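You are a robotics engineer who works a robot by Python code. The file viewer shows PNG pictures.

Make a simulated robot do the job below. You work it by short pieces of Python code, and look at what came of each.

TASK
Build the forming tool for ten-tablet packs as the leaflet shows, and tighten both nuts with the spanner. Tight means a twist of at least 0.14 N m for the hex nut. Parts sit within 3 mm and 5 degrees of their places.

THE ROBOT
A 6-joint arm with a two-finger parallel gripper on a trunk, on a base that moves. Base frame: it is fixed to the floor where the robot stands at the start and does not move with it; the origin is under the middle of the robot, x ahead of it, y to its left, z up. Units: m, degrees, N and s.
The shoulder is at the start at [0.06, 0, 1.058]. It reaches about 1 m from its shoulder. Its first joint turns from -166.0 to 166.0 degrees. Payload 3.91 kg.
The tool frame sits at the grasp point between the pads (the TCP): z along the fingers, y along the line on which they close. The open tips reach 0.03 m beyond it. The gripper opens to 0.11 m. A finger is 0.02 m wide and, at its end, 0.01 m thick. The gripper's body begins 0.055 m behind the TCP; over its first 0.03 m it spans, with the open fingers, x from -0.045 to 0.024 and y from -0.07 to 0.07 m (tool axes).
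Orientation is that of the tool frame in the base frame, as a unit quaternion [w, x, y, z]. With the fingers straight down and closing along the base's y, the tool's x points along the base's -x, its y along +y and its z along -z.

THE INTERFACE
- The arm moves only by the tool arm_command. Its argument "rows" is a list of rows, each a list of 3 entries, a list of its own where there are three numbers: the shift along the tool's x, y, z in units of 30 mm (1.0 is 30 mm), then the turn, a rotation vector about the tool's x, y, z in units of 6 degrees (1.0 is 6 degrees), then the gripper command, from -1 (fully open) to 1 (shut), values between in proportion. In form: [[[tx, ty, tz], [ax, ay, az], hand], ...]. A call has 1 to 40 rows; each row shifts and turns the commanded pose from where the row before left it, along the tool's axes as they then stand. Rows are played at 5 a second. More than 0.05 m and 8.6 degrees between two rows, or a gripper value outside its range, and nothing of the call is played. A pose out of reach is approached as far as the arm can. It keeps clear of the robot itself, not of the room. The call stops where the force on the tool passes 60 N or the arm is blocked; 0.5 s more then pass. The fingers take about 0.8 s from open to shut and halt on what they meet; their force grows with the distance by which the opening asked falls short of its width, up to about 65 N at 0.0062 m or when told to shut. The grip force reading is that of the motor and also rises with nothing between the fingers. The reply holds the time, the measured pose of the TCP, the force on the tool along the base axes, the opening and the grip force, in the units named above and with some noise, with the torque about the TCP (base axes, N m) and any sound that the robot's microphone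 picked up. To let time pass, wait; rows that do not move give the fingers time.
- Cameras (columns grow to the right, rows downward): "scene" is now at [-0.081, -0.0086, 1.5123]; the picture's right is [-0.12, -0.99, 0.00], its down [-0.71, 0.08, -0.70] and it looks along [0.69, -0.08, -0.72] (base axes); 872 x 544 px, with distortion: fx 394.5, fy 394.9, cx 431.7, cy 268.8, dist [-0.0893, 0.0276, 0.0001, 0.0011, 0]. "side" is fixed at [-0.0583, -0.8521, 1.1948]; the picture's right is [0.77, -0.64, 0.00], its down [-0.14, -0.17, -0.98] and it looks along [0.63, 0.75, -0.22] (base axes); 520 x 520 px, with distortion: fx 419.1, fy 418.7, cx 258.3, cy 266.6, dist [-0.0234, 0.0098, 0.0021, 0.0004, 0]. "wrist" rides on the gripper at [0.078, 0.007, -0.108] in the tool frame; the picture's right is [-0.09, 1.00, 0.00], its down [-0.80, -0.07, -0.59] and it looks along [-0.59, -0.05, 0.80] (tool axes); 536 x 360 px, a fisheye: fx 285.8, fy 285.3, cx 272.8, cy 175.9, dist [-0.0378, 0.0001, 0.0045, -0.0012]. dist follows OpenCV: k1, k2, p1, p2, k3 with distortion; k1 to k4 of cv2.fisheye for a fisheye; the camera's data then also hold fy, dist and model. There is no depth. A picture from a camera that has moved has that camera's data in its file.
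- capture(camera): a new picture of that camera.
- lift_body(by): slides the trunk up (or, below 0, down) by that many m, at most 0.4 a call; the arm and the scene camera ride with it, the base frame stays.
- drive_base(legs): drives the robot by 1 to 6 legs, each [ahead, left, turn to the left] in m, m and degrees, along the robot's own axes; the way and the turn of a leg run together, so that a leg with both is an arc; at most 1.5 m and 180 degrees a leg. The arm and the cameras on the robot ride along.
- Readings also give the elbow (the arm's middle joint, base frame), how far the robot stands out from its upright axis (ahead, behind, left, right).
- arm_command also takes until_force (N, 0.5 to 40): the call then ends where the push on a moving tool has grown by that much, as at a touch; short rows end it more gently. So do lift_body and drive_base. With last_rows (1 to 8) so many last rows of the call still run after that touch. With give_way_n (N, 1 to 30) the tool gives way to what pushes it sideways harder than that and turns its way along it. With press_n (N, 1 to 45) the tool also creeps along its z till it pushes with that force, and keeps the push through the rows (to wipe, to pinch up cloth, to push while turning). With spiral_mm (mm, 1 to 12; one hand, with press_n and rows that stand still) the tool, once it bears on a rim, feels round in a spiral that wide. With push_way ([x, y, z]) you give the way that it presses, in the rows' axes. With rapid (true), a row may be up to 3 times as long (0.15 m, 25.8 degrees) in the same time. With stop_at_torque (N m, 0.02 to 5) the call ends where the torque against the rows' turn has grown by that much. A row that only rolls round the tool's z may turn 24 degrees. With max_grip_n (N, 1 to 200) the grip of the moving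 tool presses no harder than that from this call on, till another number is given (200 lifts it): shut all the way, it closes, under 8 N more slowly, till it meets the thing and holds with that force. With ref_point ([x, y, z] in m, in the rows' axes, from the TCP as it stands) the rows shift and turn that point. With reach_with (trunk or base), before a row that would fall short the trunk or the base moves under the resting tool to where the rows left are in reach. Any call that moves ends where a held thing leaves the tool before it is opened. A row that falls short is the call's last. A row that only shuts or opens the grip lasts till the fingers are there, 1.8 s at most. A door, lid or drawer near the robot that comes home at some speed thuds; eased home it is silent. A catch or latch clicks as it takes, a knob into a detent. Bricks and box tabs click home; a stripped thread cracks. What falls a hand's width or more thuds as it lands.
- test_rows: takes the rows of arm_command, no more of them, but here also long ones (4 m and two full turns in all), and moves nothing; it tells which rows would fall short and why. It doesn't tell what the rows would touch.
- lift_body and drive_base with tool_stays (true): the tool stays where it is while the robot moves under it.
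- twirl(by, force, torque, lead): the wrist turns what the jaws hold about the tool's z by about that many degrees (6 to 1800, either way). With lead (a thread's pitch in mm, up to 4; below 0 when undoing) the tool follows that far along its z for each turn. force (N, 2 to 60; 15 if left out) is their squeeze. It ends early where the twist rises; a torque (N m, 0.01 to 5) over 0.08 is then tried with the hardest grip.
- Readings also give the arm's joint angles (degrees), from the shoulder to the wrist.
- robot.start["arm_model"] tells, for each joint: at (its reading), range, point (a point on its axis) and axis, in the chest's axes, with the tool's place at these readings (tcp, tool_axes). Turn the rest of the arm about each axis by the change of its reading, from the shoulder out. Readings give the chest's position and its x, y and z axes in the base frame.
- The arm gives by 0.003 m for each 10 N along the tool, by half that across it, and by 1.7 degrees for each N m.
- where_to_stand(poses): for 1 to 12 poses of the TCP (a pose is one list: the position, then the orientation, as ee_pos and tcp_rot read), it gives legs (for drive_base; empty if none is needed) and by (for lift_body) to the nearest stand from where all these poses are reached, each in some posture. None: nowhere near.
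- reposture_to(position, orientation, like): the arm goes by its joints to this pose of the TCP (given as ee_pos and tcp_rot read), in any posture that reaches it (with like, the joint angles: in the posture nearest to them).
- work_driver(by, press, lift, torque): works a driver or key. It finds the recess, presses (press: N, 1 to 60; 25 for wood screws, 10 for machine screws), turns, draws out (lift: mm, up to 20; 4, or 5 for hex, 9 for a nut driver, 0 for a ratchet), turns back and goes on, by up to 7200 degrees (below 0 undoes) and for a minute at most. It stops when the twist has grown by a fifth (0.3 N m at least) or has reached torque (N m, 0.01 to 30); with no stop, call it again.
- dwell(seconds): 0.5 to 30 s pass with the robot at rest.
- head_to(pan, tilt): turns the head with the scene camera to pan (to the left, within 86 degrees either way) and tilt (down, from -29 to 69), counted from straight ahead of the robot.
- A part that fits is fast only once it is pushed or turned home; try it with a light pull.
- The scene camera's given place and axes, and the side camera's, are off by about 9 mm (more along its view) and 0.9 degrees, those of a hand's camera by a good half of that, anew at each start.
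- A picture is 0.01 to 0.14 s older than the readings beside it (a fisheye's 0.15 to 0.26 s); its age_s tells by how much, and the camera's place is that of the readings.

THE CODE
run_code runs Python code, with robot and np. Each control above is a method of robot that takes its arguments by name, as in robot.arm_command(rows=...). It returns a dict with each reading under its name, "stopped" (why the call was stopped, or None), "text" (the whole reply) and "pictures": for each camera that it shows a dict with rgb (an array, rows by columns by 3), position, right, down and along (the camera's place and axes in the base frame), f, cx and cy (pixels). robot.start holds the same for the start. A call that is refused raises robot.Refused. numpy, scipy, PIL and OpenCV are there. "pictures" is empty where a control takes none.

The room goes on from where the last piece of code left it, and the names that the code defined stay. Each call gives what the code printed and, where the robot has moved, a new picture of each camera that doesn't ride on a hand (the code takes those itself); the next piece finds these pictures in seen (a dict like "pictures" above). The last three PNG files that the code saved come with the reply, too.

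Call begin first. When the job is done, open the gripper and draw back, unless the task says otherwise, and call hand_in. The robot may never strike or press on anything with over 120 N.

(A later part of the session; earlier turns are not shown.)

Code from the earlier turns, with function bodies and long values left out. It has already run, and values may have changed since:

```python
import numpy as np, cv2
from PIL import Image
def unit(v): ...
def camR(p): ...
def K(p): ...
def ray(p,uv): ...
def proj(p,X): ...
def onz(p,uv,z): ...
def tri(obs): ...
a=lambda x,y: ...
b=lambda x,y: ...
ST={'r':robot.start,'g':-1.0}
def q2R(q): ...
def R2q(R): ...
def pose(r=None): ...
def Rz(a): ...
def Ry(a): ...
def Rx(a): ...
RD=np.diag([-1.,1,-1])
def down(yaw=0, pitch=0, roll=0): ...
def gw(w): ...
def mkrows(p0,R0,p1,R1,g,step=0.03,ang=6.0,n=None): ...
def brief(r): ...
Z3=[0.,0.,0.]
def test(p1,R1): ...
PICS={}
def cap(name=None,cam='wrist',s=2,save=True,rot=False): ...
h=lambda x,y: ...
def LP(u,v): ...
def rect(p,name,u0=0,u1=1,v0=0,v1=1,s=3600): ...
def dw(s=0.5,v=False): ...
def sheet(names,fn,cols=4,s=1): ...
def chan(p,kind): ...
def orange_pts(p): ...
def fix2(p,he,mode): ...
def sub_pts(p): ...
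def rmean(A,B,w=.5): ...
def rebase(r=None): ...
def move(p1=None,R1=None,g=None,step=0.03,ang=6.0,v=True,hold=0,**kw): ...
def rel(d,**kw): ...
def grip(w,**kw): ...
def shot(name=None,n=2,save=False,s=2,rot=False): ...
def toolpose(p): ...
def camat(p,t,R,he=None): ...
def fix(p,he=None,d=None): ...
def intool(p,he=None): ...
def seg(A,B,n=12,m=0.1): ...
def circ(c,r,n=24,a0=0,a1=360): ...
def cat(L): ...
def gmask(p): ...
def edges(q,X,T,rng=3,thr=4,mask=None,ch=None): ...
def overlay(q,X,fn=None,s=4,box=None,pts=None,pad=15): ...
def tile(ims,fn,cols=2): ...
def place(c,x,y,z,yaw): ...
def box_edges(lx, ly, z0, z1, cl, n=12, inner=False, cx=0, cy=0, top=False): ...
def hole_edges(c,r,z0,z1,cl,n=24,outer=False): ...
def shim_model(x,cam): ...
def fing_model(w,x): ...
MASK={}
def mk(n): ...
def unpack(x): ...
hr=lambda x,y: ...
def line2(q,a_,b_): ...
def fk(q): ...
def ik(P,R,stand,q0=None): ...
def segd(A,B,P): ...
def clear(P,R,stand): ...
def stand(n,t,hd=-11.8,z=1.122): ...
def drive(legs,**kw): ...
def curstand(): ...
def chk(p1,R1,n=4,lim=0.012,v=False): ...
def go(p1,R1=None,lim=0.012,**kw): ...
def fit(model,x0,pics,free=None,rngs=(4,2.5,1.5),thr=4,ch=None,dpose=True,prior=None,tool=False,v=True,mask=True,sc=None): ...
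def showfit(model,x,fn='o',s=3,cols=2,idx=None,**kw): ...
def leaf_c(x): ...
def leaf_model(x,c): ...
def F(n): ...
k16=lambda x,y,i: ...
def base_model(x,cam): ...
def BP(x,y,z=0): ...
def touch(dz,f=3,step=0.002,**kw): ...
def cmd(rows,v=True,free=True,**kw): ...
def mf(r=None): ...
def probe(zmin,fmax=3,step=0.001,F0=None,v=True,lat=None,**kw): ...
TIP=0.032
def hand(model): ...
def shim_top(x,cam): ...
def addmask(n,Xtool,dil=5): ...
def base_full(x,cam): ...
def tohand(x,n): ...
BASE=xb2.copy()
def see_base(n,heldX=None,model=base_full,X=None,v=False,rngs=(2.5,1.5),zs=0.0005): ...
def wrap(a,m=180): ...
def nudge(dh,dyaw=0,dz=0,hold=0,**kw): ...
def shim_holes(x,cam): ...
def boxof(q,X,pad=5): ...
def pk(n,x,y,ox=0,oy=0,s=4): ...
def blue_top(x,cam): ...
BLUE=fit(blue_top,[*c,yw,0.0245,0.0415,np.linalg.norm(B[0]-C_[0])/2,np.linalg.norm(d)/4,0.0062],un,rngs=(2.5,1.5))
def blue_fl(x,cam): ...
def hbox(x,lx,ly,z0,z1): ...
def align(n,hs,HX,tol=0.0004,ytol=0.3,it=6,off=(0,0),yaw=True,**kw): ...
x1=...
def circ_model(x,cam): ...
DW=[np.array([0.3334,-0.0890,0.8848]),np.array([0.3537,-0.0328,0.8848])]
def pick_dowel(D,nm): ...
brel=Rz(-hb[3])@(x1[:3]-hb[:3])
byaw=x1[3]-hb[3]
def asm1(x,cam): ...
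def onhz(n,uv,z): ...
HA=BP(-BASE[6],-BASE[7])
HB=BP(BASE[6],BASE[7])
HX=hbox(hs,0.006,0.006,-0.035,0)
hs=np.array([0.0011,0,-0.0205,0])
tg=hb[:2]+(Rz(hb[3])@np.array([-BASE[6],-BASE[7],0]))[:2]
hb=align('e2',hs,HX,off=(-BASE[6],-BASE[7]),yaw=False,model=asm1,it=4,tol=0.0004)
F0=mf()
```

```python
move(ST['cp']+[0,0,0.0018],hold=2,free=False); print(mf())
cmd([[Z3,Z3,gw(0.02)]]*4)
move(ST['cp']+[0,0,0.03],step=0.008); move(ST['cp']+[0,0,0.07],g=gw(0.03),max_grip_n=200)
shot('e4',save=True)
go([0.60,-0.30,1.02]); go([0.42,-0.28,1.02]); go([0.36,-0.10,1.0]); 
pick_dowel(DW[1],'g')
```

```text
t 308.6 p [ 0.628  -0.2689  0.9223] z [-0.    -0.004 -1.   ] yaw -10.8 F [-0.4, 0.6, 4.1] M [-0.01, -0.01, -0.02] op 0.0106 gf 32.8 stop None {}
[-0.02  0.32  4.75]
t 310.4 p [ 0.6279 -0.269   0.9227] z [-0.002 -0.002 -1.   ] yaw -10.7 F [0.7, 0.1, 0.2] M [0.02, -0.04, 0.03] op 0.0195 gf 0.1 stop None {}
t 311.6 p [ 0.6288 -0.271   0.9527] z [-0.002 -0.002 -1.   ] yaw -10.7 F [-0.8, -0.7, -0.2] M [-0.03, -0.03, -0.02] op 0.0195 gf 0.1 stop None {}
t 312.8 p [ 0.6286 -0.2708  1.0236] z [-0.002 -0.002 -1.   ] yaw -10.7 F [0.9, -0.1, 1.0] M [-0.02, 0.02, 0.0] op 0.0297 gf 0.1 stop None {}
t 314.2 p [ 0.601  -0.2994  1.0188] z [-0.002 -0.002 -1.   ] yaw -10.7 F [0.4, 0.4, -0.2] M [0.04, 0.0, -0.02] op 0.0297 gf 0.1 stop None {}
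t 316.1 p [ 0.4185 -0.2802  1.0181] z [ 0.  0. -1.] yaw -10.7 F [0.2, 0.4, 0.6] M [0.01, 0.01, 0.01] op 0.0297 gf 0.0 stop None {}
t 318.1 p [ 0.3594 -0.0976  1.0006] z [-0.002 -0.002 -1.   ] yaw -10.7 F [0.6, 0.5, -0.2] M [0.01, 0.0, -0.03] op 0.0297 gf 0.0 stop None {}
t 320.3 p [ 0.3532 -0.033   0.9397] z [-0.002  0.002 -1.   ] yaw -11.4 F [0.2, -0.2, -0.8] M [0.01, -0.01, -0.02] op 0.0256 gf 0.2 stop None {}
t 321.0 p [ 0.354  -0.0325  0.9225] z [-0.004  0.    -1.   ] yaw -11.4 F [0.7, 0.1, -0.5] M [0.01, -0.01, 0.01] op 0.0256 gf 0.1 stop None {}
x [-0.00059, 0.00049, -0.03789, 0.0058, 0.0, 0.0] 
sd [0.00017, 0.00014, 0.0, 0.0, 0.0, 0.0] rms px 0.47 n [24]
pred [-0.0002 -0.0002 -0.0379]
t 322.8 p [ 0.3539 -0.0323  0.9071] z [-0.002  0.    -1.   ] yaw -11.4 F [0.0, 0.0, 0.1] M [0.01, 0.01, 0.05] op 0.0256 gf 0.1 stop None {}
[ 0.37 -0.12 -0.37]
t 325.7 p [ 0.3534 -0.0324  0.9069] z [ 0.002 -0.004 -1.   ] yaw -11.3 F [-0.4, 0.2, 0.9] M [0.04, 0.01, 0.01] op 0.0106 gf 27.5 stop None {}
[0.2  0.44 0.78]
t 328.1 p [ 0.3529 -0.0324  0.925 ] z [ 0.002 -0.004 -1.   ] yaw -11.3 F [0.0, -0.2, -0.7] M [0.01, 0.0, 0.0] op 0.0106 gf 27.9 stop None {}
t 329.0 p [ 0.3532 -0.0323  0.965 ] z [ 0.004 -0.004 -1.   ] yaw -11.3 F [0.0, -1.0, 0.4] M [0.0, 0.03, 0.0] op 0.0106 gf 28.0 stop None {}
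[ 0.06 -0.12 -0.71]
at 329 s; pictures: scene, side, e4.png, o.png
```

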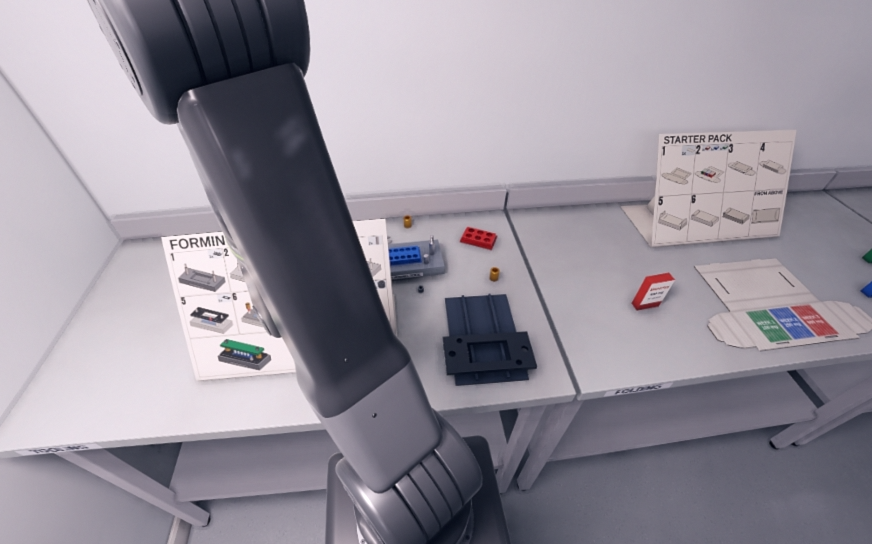

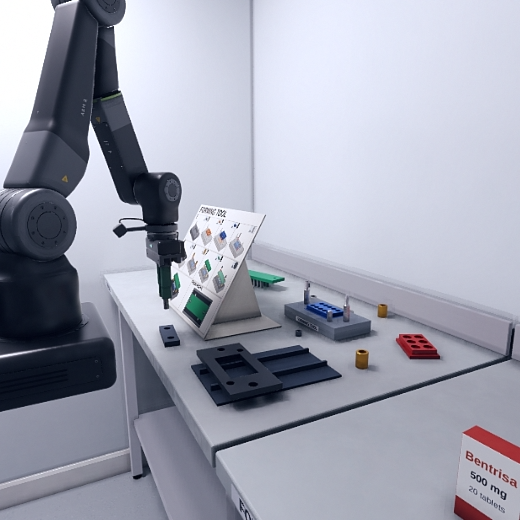

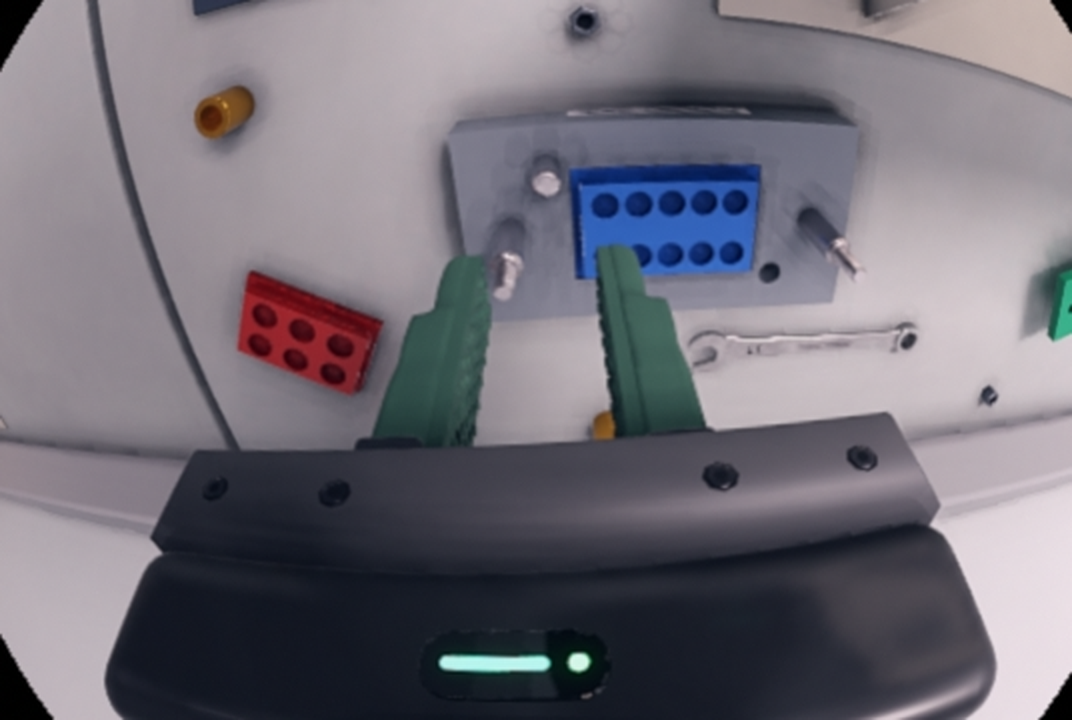

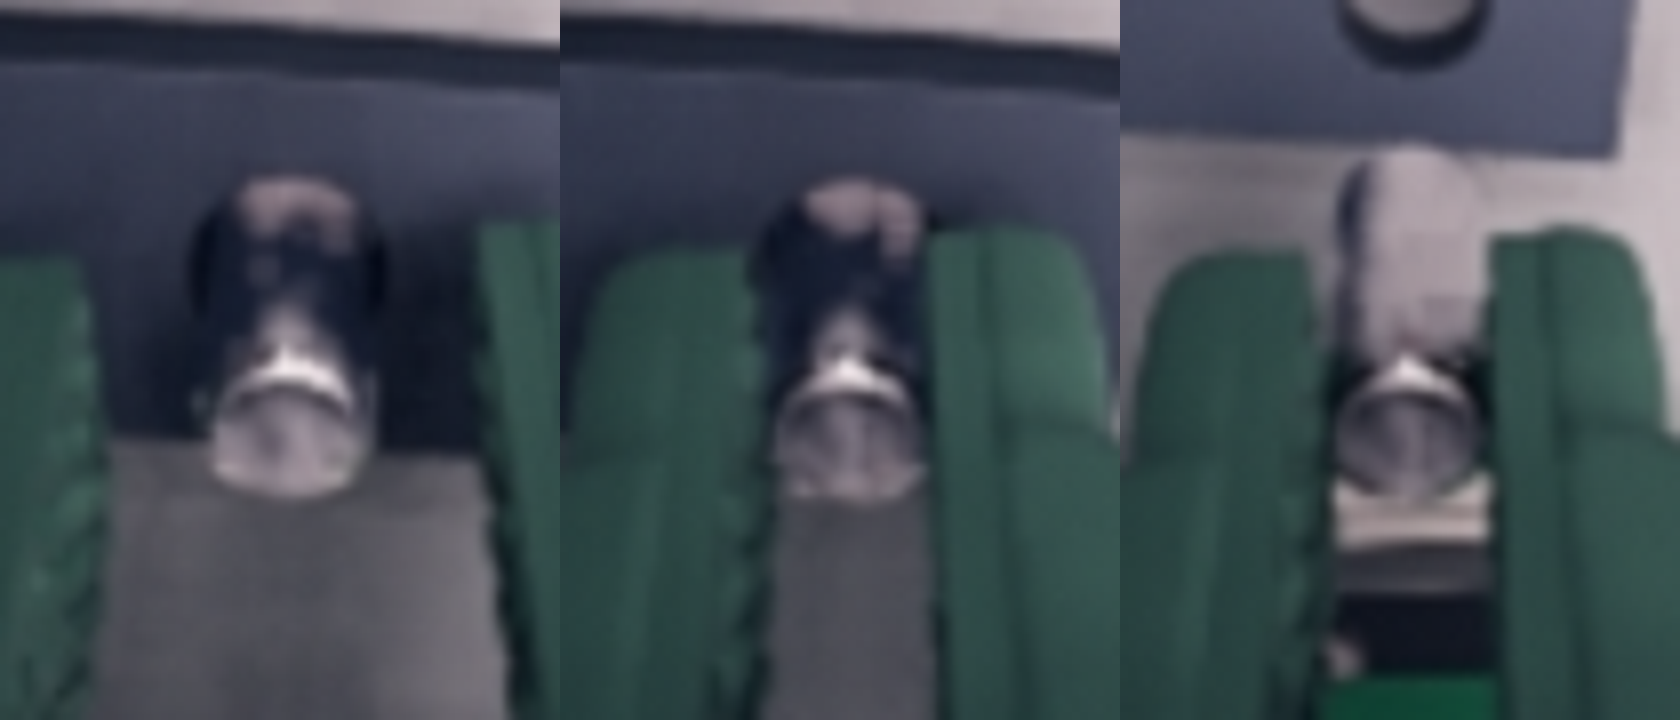

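```python
p_=onhz('gd',(270.75,149.1),-0.0222);print(p_)
hs=np.array([p_[0],0,-0.0222,0]); HX=hbox(hs,0.006,0.006,-0.035,0)
go([0.35,-0.10,1.0]); go([0.42,-0.28,1.02]); go([0.62,-0.30,1.02]); go([0.70,-0.24,1.02]);
go(HB+[0,0,0.14],down(BASE[3])); chk(HB+[0,0,0.04],ST['cR'],v=True); go(HB+[0,0,0.0655],step=0.015)
hb=see_base('g1',HX,model=asm1,v=True)
tg=hb[:2]+(Rz(hb[3])@np.array([BASE[6],BASE[7],0]))[:2]; print(tg-hs[:2])
nudge(tg-hs[:2],0,-0.0045)
hb=align('g2',hs,HX,off=(BASE[6],BASE[7]),yaw=False,model=asm1,it=3,tol=0.0005)
dw(1);F0=mf();print(F0)
o=probe(0.916,4,step=0.002,F0=F0,lat=5)
shot('g3');Image.fromarray(PICS['g3']['rgb']).crop((200,80,350,200)).resize((900,720),Image.BICUBIC).save('o.png')
```

```text
[ 0.0005  0.     -0.0222]
t 330.5 p [ 0.3508 -0.0994  0.9988] z [ 0.002 -0.002 -1.   ] yaw -11.3 F [-0.5, 0.0, -0.3] M [-0.02, 0.03, -0.01] op 0.0106 gf 28.1 stop None {}
t 333.1 p [ 0.4185 -0.2809  1.0192] z [ 0.002 -0.004 -1.   ] yaw -11.3 F [0.1, 0.3, 0.1] M [-0.01, 0.0, -0.01] op 0.0106 gf 27.8 stop None {}
t 335.1 p [ 0.6217 -0.301   1.0206] z [-0.    -0.002 -1.   ] yaw -11.3 F [-1.2, 0.7, -0.4] M [0.03, -0.01, -0.02] op 0.0106 gf 27.8 stop None {}
t 337.1 p [ 0.7037 -0.2406  1.0229] z [ 0.002 -0.004 -1.   ] yaw -11.3 F [-0.4, 0.9, 0.4] M [0.01, 0.01, 0.01] op 0.0106 gf 27.6 stop None {}
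t 338.1 p [ 0.7134 -0.1703  1.0199] z [ 0.002  0.002 -1.   ] yaw -10.9 F [0.6, 1.0, 0.5] M [0.0, -0.03, 0.01] op 0.0106 gf 28.0 stop None {}
clear 0.049 [-9. 62.  0. 61.  0. 56.  8.]
t 339.5 p [ 0.7127 -0.1691  0.9433] z [ 0.001  0.006 -1.   ] yaw -10.9 F [-1.0, 0.2, -0.7] M [-0.06, 0.0, 0.0] op 0.0106 gf 27.8 stop None {}
x [-0.03118, -0.05819, -0.0663, -0.07484, 0.02953, 0.04657, 0.03111, 0.05718, 0.00615, 0.05223, 0.10034, -0.3266, 0.02025] 
sd [7e-05, 8e-05, 0.00017, 0.08426, 0.0, 0.0, 0.0, 0.0, 0.0, 0.0, 0.0, 0.0, 0.0] rms px 0.24 n [155]
[-0.0005 -0.0011]
e [-0.34  0.67] ey 0.00 dz -0.0624 [ 0.4 -0.  -0.3] [0.7125, -0.1712, 0.9401] n 150
e [-0.26  0.27] ey 0.00 dz -0.0615 [ 0.2  0.1 -0.6] [0.7141, -0.1719, 0.9387] n 152
[-0.02  0.01 -0.58]
cz 0.9367 [0.7131, -0.1711, 0.9381] [0.1 0.2 0.3] [0.03, -0.02, -0.01] 0.0106  
cz 0.9347 [0.7111, -0.1707, 0.9364] [-0.1 -0.3  0.4] [0.02, -0.02, 0.01] 0.0106  
cz 0.9327 [0.7116, -0.1707, 0.932] [ 0.2 -0.1  0.4] [0.02, -0.03, 0.03] 0.0106  
cz 0.9307 [0.7113, -0.1704, 0.9326] [ 0.1 -0.2  0.2] [-0.01, 0.0, -0.03] 0.0106  
cz 0.9287 [0.7129, -0.1708, 0.9297] [-0.9 -0.8  0.4] [-0.01, 0.06, -0.01] 0.0106  
cz 0.9267 [0.7125, -0.1696, 0.927] [-0.2 -1.1  0.6] [-0.06, 0.0, 0.0] 0.0106  
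cz 0.9247 [0.7126, -0.1701, 0.9242] [ 0.  -1.2  0.6] [-0.1, 0.0, -0.03] 0.0106  
cz 0.9227 [0.7126, -0.1701, 0.9237] [-0.6 -1.3  3.9] [-0.03, 0.04, 0.05] 0.0106  
cz 0.9207 [0.7124, -0.1701, 0.9237] [ 0.3 -1.1  8.4] [-0.08, -0.06, 0.01] 0.0106
at 352 s; pictures: scene, side, o.png
```

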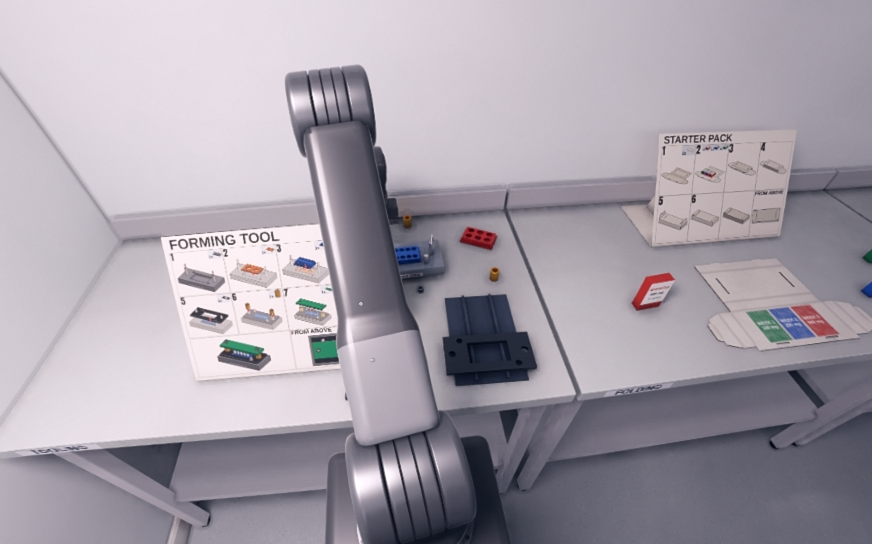

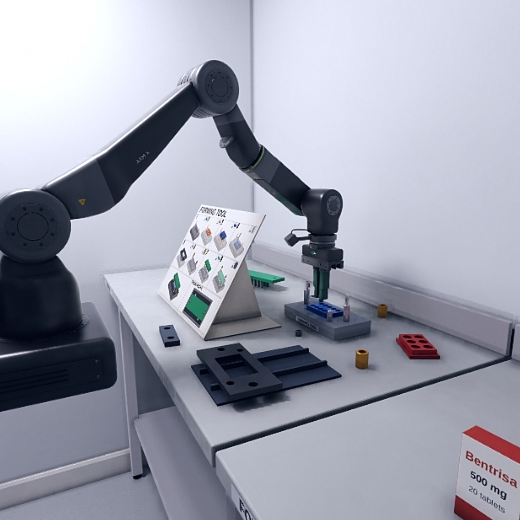

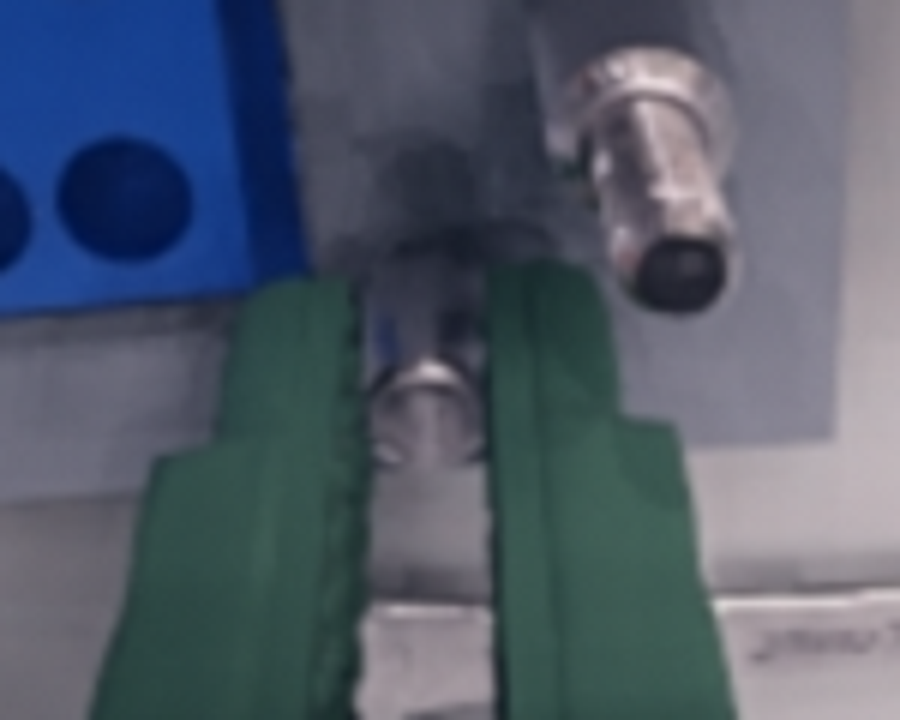

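```python
move(ST['cp']+[0,0,0.0025],hold=2,free=False); print(mf())
cmd([[Z3,Z3,gw(0.02)]]*4)
move(ST['cp']+[0,0,0.03],step=0.008); move(ST['cp']+[0,0,0.04],g=gw(0.11),max_grip_n=200)
go(BP(0.0,0.0,0.11),down(BASE[3])); shot('p0')
go(BP(-0.01,-0.06,0.11),down(BASE[3]+20)); shot('p1')
go(BP(0,-0.02,0.11),down(BASE[3]+90)); shot('p2')
go([0.55,-0.33,1.0]); go([0.345,-0.30,0.99],down(76)); shot('k0')
go([0.345,-0.31,0.96],down(30)); shot('k1')
go([0.35,-0.31,0.96],down(-14)); shot('k2')
go([0.345,-0.30,0.98],down(-60)); shot('k3')
go([0.345,-0.305,0.99],down(10))
sheet(['p0','p1','p2','k0','k1','k2','k3'],'sheet',2,1.6)
```

```text
t 352.2 p [ 0.7125 -0.1703  0.9237] z [ 0.003  0.008 -1.   ] yaw -10.8 F [0.6, 0.3, 1.9] M [0.02, -0.02, 0.02] op 0.0106 gf 27.8 stop None {}
[0.62 0.71 2.3 ]
t 353.6 p [ 0.7117 -0.1708  0.9229] z [ 0.001  0.008 -1.   ] yaw -10.8 F [0.2, -0.1, -0.7] M [0.02, 0.01, -0.01] op 0.0196 gf 0.1 stop None {}
t 354.8 p [ 0.7121 -0.1714  0.9531] z [ 0.003  0.008 -1.   ] yaw -10.8 F [0.6, 0.0, 0.2] M [0.01, 0.02, 0.01] op 0.0196 gf 0.1 stop None {}
t 355.9 p [ 0.7123 -0.1712  0.9917] z [ 0.001  0.006 -1.   ] yaw -10.9 F [0.2, 0.1, 0.2] M [-0.02, -0.02, -0.03] op 0.1101 gf 0.1 stop None {}
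t 356.8 p [ 0.673  -0.2215  0.9873] z [-0.002  0.    -1.   ] yaw -10.9 F [0.4, -0.2, 0.4] M [-0.02, 0.01, 0.0] op 0.1101 gf 0.1 stop None {}
t 359.1 p [ 0.6503 -0.2768  0.9873] z [ 0.004  0.    -1.   ] yaw 9.1 F [-0.6, -0.7, -0.6] M [0.01, -0.02, -0.03] op 0.1101 gf 0.1 stop None {}
t 362.4 p [ 0.6676 -0.2399  0.9886] z [ 0.004 -0.002 -1.   ] yaw 79.3 F [-0.5, -0.5, 0.1] M [-0.03, 0.0, 0.0] op 0.1101 gf 0.0 stop None {}
t 364.4 p [ 0.551  -0.3305  1.0019] z [ 0.006 -0.001 -1.   ] yaw 79.1 F [-0.2, -0.5, 0.2] M [-0.03, -0.03, -0.02] op 0.1101 gf 0.2 stop None {}
t 366.3 p [ 0.3435 -0.2978  0.9929] z [-0.002 -0.001 -1.   ] yaw 76.2 F [-0.5, -1.4, 0.5] M [0.0, 0.0, 0.01] op 0.1101 gf 0.0 stop None {}
t 368.7 p [ 0.3446 -0.3103  0.9602] z [ 0.001  0.004 -1.   ] yaw 30.0 F [0.7, 0.8, -0.1] M [0.01, 0.01, -0.01] op 0.1101 gf 0.0 stop None {}
t 371.2 p [ 0.3509 -0.3105  0.9596] z [ 0.004 -0.002 -1.   ] yaw -14.1 F [0.5, 0.1, 0.1] M [0.0, -0.03, 0.0] op 0.1101 gf 0.2 stop None {}
t 373.7 p [ 0.3461 -0.2994  0.9794] z [-0.002  0.001 -1.   ] yaw -60.2 F [-0.7, -0.9, -0.8] M [0.0, 0.0, -0.02] op 0.1101 gf 0.0 stop None {}
t 377.0 p [ 0.3437 -0.3071  0.9901] z [-0.006 -0.001 -1.   ] yaw 10.2 F [0.0, -0.1, -0.7] M [-0.02, 0.0, -0.02] op 0.1101 gf 0.0 stop None {}
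at 377 s; pictures: scene, side
```

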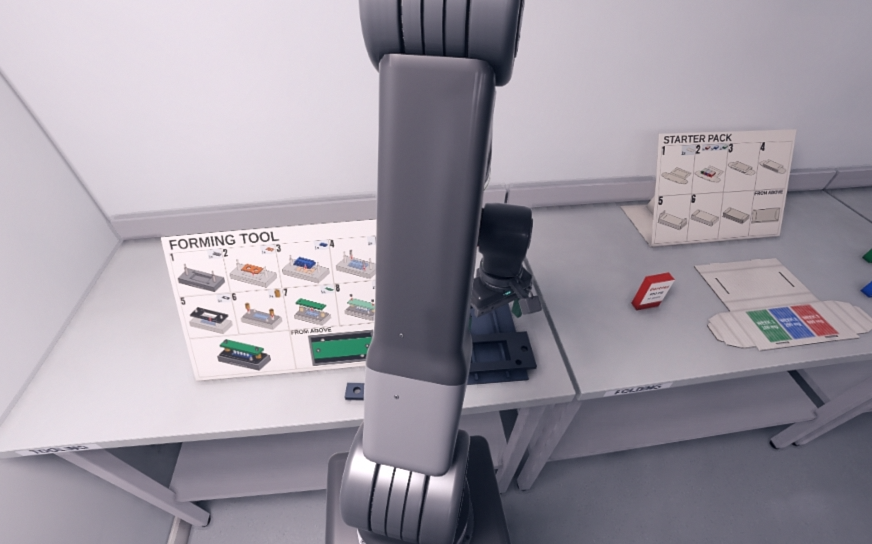

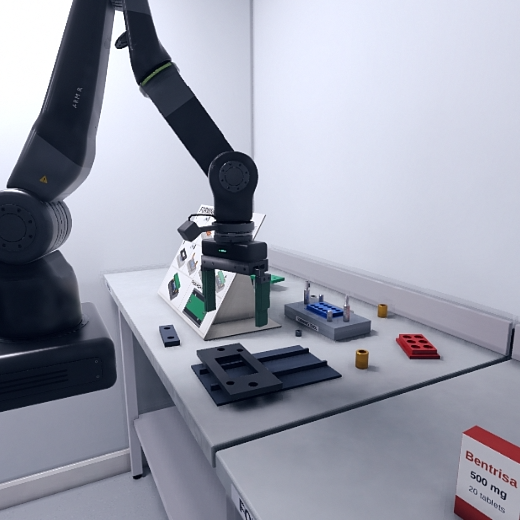

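```python
def sheet(names,fn,cols=2,s=1.6,h_=230,gamma=1):
    ims=[PICS[n]['rgb'][:h_] for n in names]
    while len(ims)%cols: ims.append(np.zeros_like(ims[0]))
    im=np.vstack([np.hstack(ims[i:i+cols]) for i in range(0,len(ims),cols)])
    if gamma!=1: im=(255*(im/255.)**gamma).astype(np.uint8)
    im=Image.fromarray(im); im.resize((int(im.width*s),int(im.height*s)),Image.LANCZOS).save(fn+'.png')
sheet(['k0','k1','k2','k3'],'sk',gamma=0.6); sheet(['p0','p1','p2'],'sp')
```

```text
at 377 s; pictures: sk.png, sp.png
```

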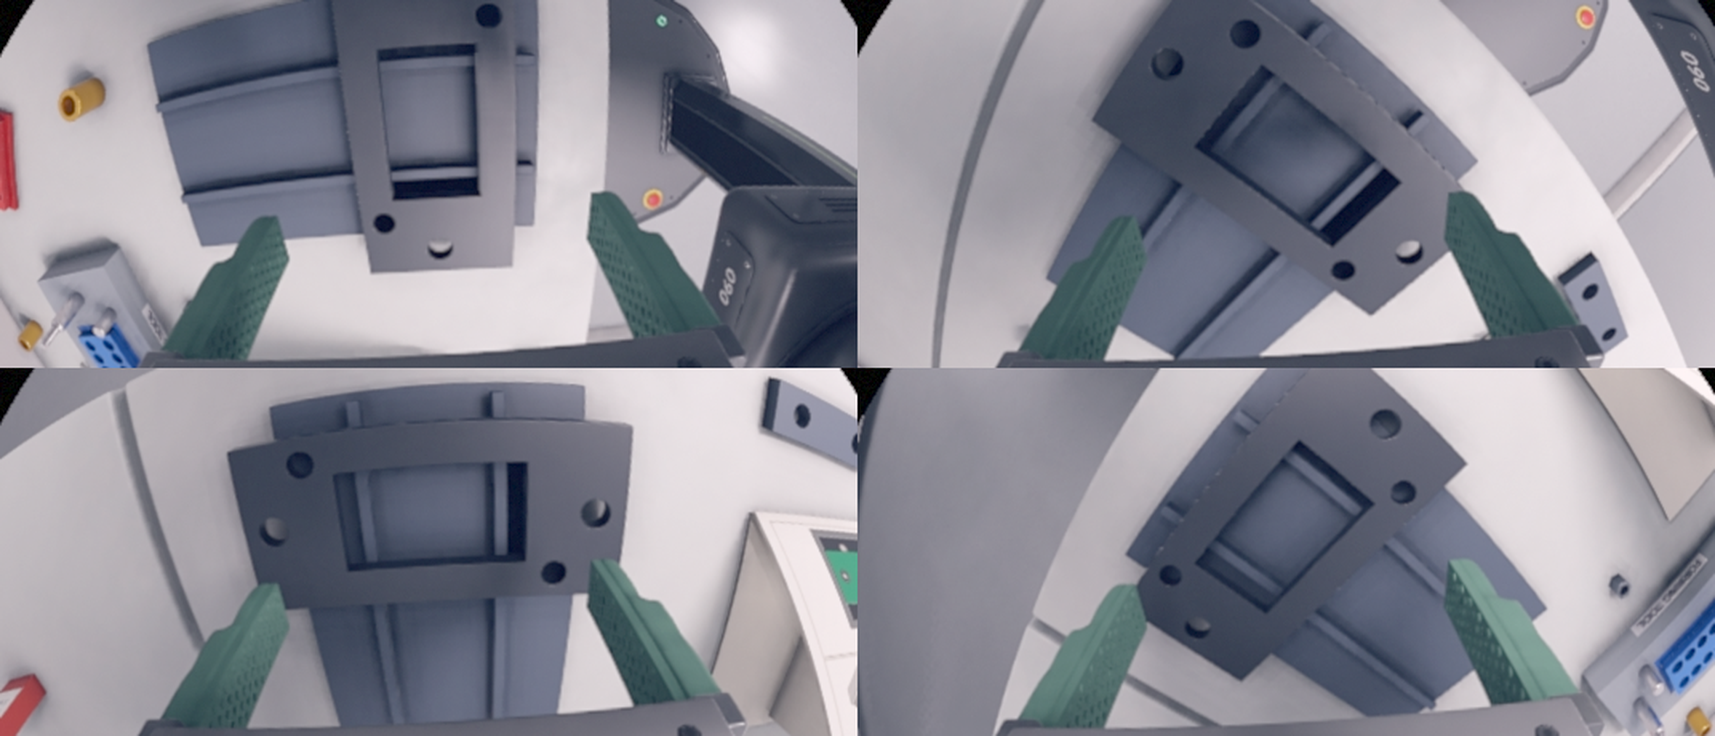

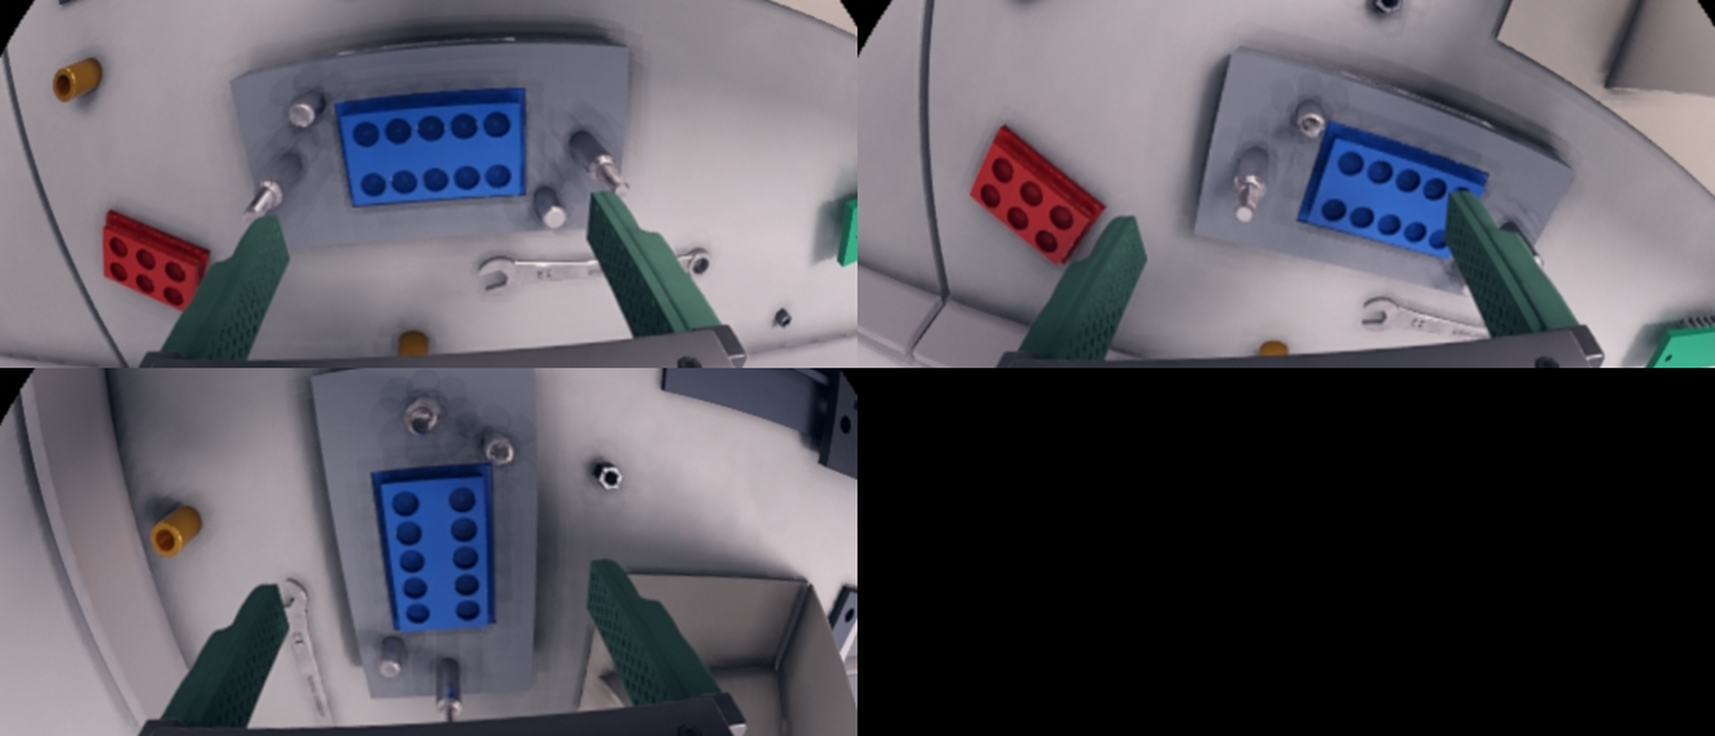

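```python
k2=lambda x,y,i:((x-857.6*(i%2))/1.6-.19,(y-368*(i//2))/1.6-.19)
A=tri([(F('k0'),k2(488,15,0)),(F('k1'),k2(1245,34,1)),(F('k2'),k2(299,464,2)),(F('k3'),k2(1170,575,3))])
B=tri([(F('k0'),k2(384,223,0)),(F('k1'),k2(1343,270,1)),(F('k2'),k2(553,572,2)),(F('k3'),k2(1403,491,3))])
print(A,B)
c=(A[0]+B[0])/2; d=B[0]-A[0]; yw=np.degrees(np.arctan2(d[1],d[0])-np.arctan2(BASE[7],BASE[6])); print(c,yw)
print((onz(F('k2'),[k2(*u,2) for u in[(230,460),(633,428),(332,476),(528,462),(526,560),(347,572),(274,531),(595,512)]],c[2])-c)@Rz(yw))
_chan=chan
def chan(p,kind):
    if kind=='gam': return 255*(p['rgb'].astype(np.float32).mean(2)/255)**0.5
    return _chan(p,kind)
def black_model(x,cam):
    cl=Rz(-x[3])@(cam-x[:3])
    return place(cat([box_edges(x[4],x[5],-x[13],0,cl,n=14),box_edges(x[6],x[7],0,0,cl,n=10),circ((x[8],x[9],0),x[10],14),circ((-x[8],-x[9],0),x[10],14),circ((0,x[11],0),x[12],14),circ((0,-x[11],0),x[12],14)]),*x[:4])
BLK=fit(black_model,[*c,yw,0.044,0.092,0.0255,0.043,0.031,0.057,0.0068,0.075,0.007,0.01],['k0','k1','k2','k3'],ch='gam',thr=2,rngs=(2.5,1.5,1.2))
for q in fit.cams: q['rgb']=(255*(q['rgb']/255.)**0.6).astype(np.uint8)
showfit(black_model,BLK,s=3)
```

```text
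(array([ 0.2973, -0.3554,  0.8725]), [array([-0.4,  1.1]), array([-1.7, -0.4]), array([ 0.5, -0.7]), array([-0.6,  0. ])]) (array([ 0.3871, -0.2613,  0.8723]), [array([-0.2,  0.8]), array([-1.1,  0.1]), array([ 0.5, -1.2]), array([-0.4,  0.3])])
[ 0.3422 -0.3084  0.8724] -15.116517153782688
[[-0.0387 -0.0911  0.    ]
 [-0.0418  0.0922  0.    ]
 [-0.0228 -0.0433  0.    ]
 [-0.0235  0.0431  0.    ]
 [ 0.0252  0.0429  0.    ]
 [ 0.0262 -0.0436  0.    ]
 [ 0.0004 -0.0762  0.    ]
 [ 0.0005  0.0758  0.    ]]
x [0.34206, -0.30877, 0.87182, -15.17512, 0.04414, 0.09209, 0.02481, 0.04284, 0.03117, 0.05723, 0.00618, 0.07619, 0.00733, 0.01106] 
sd [0.00039, 0.00025, 0.00089, 0.06124, 0.00019, 0.00037, 0.00012, 0.00018, 0.00015, 0.00024, 6e-05, 0.00031, 7e-05, 0.00158] rms px 0.31 n [108, 137, 140, 136]
at 377 s; pictures: o.png
```

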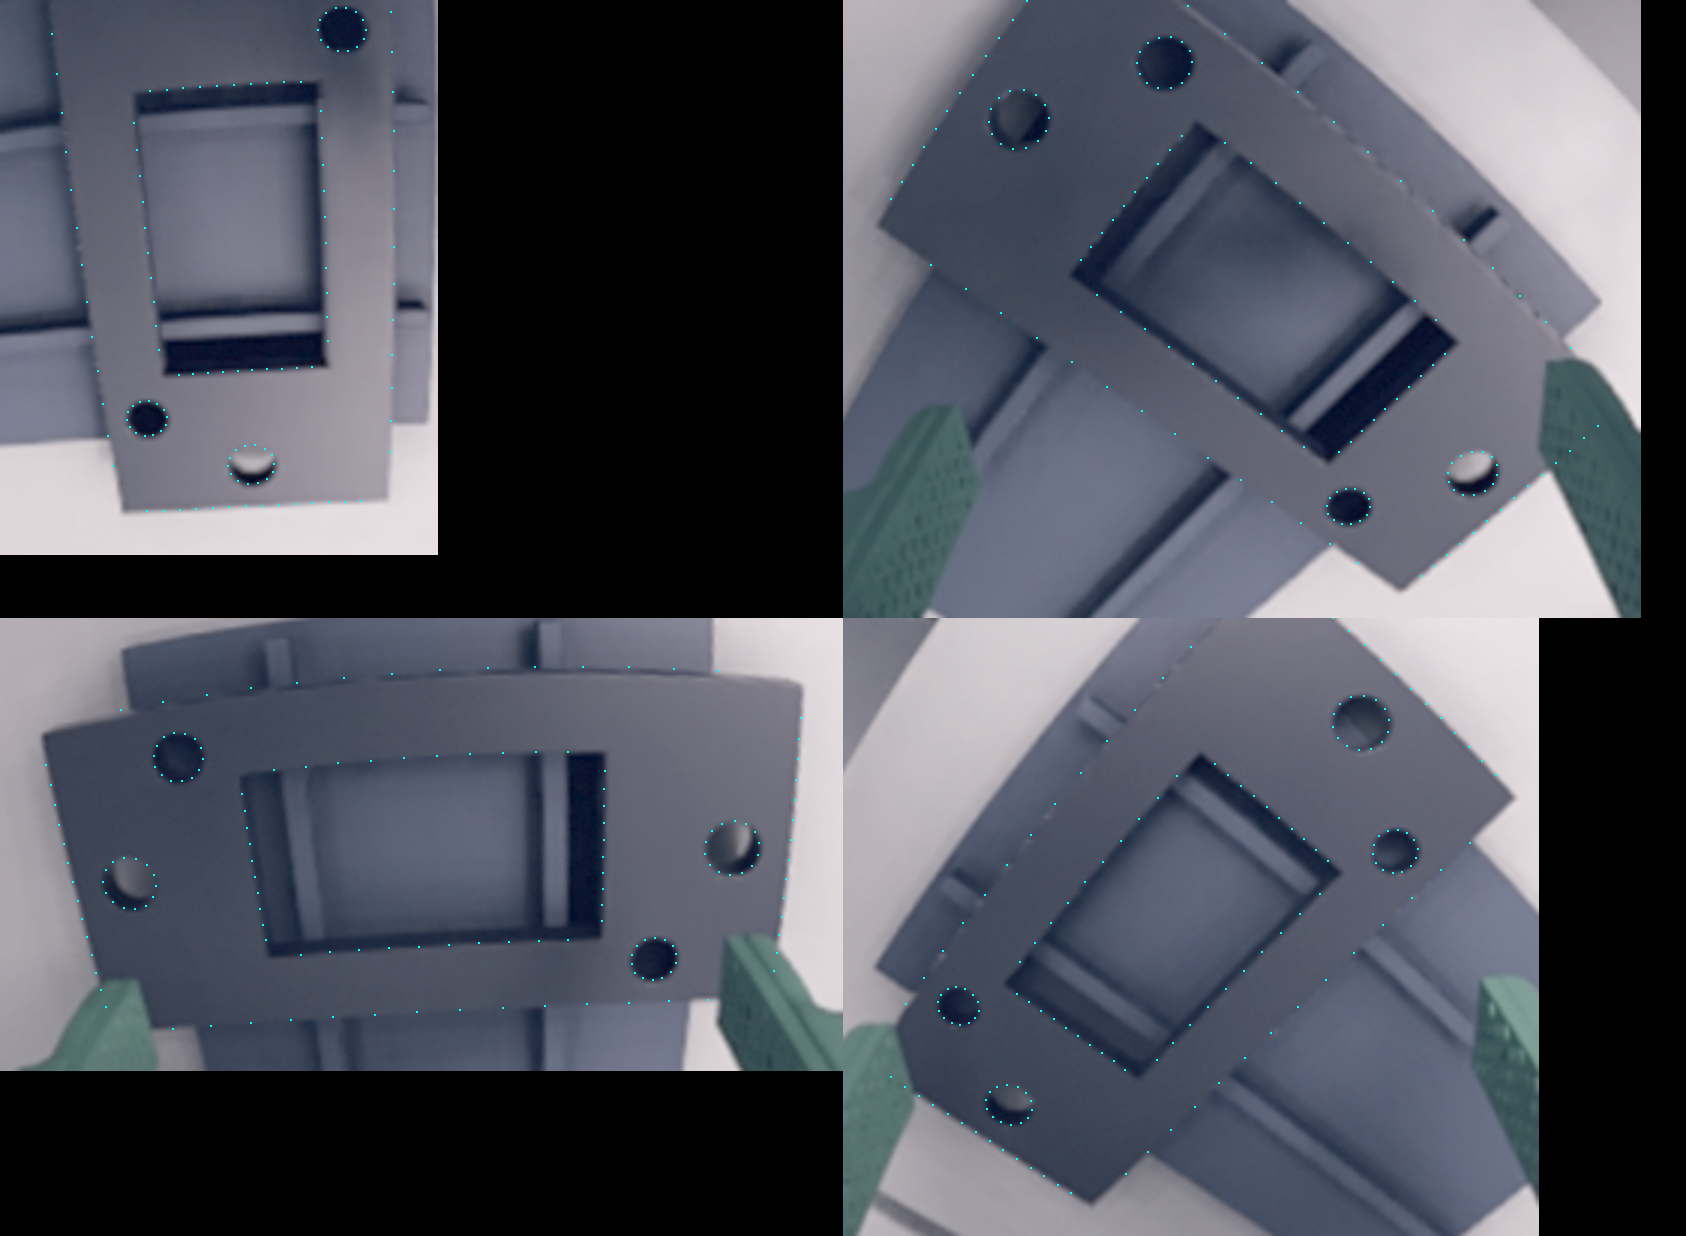

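```python
BLK[4]=0.0432; BLK[13]=0.008
go([BLK[0],BLK[1],0.95],down(BLK[3]+90),g=gw(0.10))
go([BLK[0],BLK[1],0.915],step=0.015)
def see(n,model,X,held=None,ch=None,thr=4,v=True,zs=0.0005,rngs=(2.5,1.5)):
    shot(n); MASK.pop(n,None)
    for X_ in (held or []): addmask(n,X_)
    h0=tohand(X,n)
    return fit(hand(model),h0,[n],free=[0,1,2,3],tool=True,rngs=rngs,prior={2:(h0[2],zs),0:(h0[0],0.001),1:(h0[1],0.001),3:(h0[3],0.4)},v=v,ch=ch,thr=thr)
hk=see('k4',black_model,BLK,ch='gam',thr=2)
nudge(hk[:2]*0.7,wrap(hk[3]-90)*0.7,BLK[2]+TIP-0.0062-ST['cp'][2],step=0.005,hold=3); brief(ST['r']);print(mf())
cmd([[Z3,Z3,1.0]]*6,max_grip_n=55); print(mf())
move(ST['cp']+[0,0,0.01],step=0.003,hold=2); print(mf()); move(ST['cp']+[0,0,0.05],step=0.015)
shot('k5',save=True); print(mf())
hs=fit(hand(black_model),[0,0,-0.0258,90,*BLK[4:],0,0],['k5'],free=[0,1,2,3,15],tool=True,rngs=(3,1.5),ch='gam',thr=2)
showfit(hand(black_model),hs,s=3,cols=1)
```

```text
t 379.6 p [ 0.3408 -0.3103  0.9514] z [-0.001  0.004 -1.   ] yaw 75.0 F [-0.5, 0.6, 0.4] M [-0.01, -0.02, -0.03] op 0.1002 gf 0.1 stop None {}
t 380.5 p [ 0.3398 -0.3088  0.9137] z [-0.004  0.005 -1.   ] yaw 74.9 F [1.1, 0.1, 0.0] M [-0.02, -0.04, 0.02] op 0.1002 gf 0.0 stop None {}
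x [-2e-05, -0.00112, -0.0413, -90.17706, 0.0432, 0.09209, 0.02481, 0.04284, 0.03117, 0.05723, 0.00618, 0.07619, 0.00733, 0.008, -0.11482, 0.18877] 
sd [0.00014, 8e-05, 0.00025, 0.09236, 0.0, 0.0, 0.0, 0.0, 0.0, 0.0, 0.0, 0.0, 0.0, 0.0, 0.0, 0.0] rms px 0.58 n [89]
t 382.4 p [ 0.3431 -0.3092  0.8966] z [-0.002  0.003 -1.   ] yaw 74.9 F [-0.3, -0.3, 0.2] M [-0.01, 0.01, -0.01] op 0.1002 gf 0.0 stop None {}
[ 0.35 -0.04  0.06]
t 384.4 p [ 0.3429 -0.309   0.8971] z [ 0.     0.003 -1.   ] yaw 74.3 F [-0.5, -0.5, 0.3] M [-0.04, -0.02, 0.02] op 0.0874 gf 51.0 stop None {}
[-0.09 -0.14  0.07]
t 385.7 p [ 0.3419 -0.308   0.9084] z [-0.001  0.002 -1.   ] yaw 74.3 F [0.2, 0.0, -1.7] M [-0.01, 0.04, -0.01] op 0.0874 gf 50.6 stop None {}
[ 0.45 -0.23 -3.17]
t 387.1 p [ 0.3424 -0.3079  0.957 ] z [-0.001  0.002 -1.   ] yaw 74.3 F [0.1, 0.0, -3.3] M [0.06, 0.01, -0.01] op 0.0874 gf 50.3 stop None {}
[ 0.04 -0.16 -2.68]
x [-0.00043, -1e-05, -0.02355, 90.07125, 0.0432, 0.09209, 0.02481, 0.04284, 0.03117, 0.05723, 0.00618, 0.07619, 0.00733, 0.008, 0.0, 0.55781] 
sd [0.00013, 0.00011, 0.00029, 0.15713, 0.0, 0.0, 0.0, 0.0, 0.0, 0.0, 0.0, 0.0, 0.0, 0.0, 0.0, 0.2691] rms px 0.63 n [70]
at 388 s; pictures: scene, side, k5.png, o.png
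```

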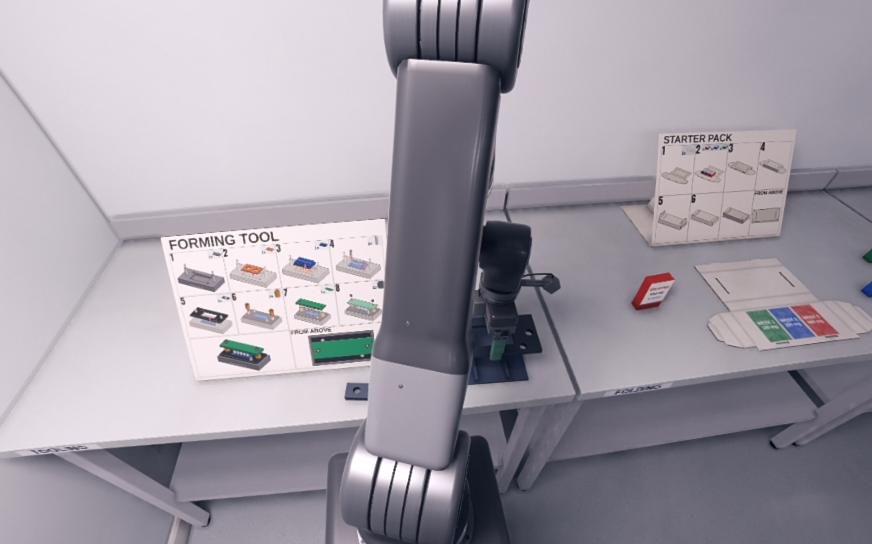

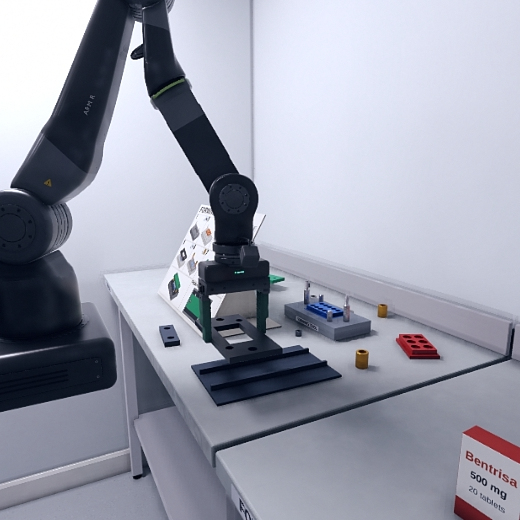

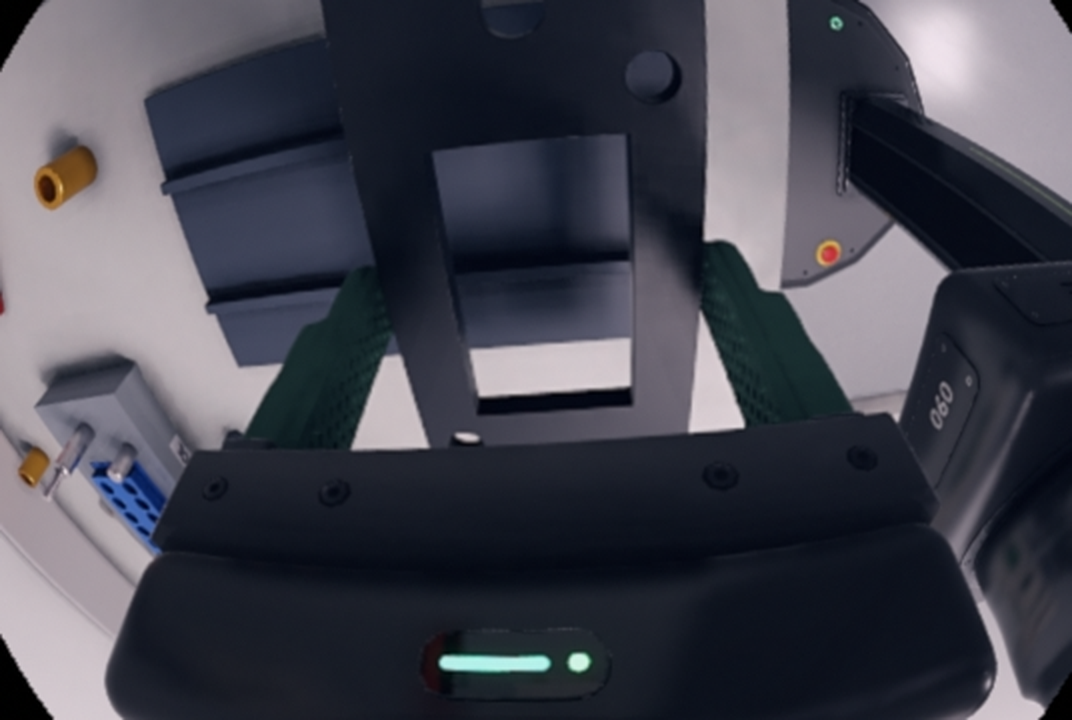

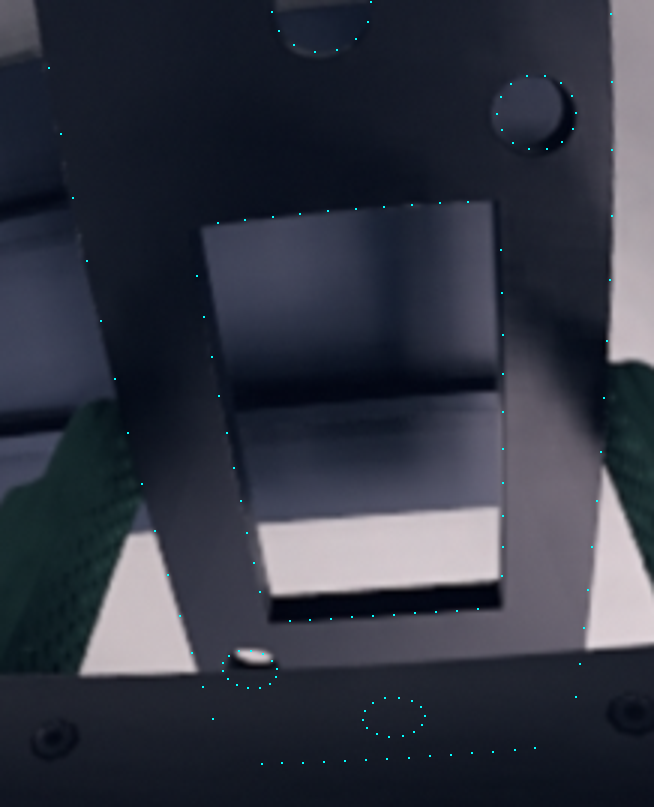

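```python
BLK[4]=0.0441
hs=fit(hand(black_model),[0,0,-0.0252,90,*BLK[4:],0,0],['k5'],free=[0,1,2,3,15],tool=True,rngs=(2,1.5),ch='gam',thr=2)
go(ST['cp']+[0,0,0.055]); 
go(BP(0,-0.15,0.135),down(BASE[3]+90)); shot('k6')
hs2=fit(hand(black_model),hs,['k6'],free=[0,1,2,3,15],tool=True,rngs=(2,1.5),ch='gam',thr=2)
go(BP(0,0,0.135)); move(BP(0,0,0.104),step=0.01)
shot('k7',save=True)
hs3=fit(hand(black_model),hs,['k7'],free=[0,1,2,3,15],tool=True,rngs=(2,1.5),ch='gam',thr=2)
showfit(hand(black_model),hs3,s=3,cols=1)
```

```text
x [0.00022, -0.00027, -0.02509, 90.26357, 0.0441, 0.09209, 0.02481, 0.04284, 0.03117, 0.05723, 0.00618, 0.07619, 0.00733, 0.008, 0.0, -0.4248] 
sd [0.00012, 8e-05, 0.00024, 0.12976, 0.0, 0.0, 0.0, 0.0, 0.0, 0.0, 0.0, 0.0, 0.0, 0.0, 0.0, 0.22671] rms px 0.58 n [71]
t 388.5 p [ 0.3422 -0.3073  1.0098] z [-0.001  0.002 -1.   ] yaw 74.3 F [-0.3, 0.0, -3.1] M [-0.07, -0.01, -0.01] op 0.0874 gf 50.3 stop None {}
t 391.2 p [ 0.6437 -0.3685  1.0131] z [ 0.  0. -1.] yaw 79.0 F [-0.3, -0.1, -2.6] M [-0.03, 0.0, 0.04] op 0.0874 gf 50.2 stop None {}
x [-0.00012, -0.00052, -0.02438, 90.23217, 0.0441, 0.09209, 0.02481, 0.04284, 0.03117, 0.05723, 0.00618, 0.07619, 0.00733, 0.008, 0.0, -0.47053] 
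sd [0.00012, 8e-05, 0.00027, 0.11195, 0.0, 0.0, 0.0, 0.0, 0.0, 0.0, 0.0, 0.0, 0.0, 0.0, 0.0, 0.26492] rms px 0.60 n [72]
t 393.4 p [ 0.6708 -0.2211  1.0122] z [ 0.  0. -1.] yaw 79.0 F [-0.3, -0.5, -3.6] M [0.02, 0.02, 0.0] op 0.0874 gf 50.5 stop None {}
t 394.6 p [ 0.6729 -0.2194  0.9809] z [ 0.  0. -1.] yaw 79.0 F [-0.1, -1.2, -3.0] M [-0.01, -0.01, -0.01] op 0.0874 gf 50.2 stop None {}
x [0.0003, -0.00015, -0.02516, 90.5136, 0.0441, 0.09209, 0.02481, 0.04284, 0.03117, 0.05723, 0.00618, 0.07619, 0.00733, 0.008, 0.0, -0.57745] 
sd [0.00011, 8e-05, 0.00019, 0.11004, 0.0, 0.0, 0.0, 0.0, 0.0, 0.0, 0.0, 0.0, 0.0, 0.0, 0.0, 0.20572] rms px 0.44 n [68]
at 395 s; pictures: scene, side, k7.png, o.png
```

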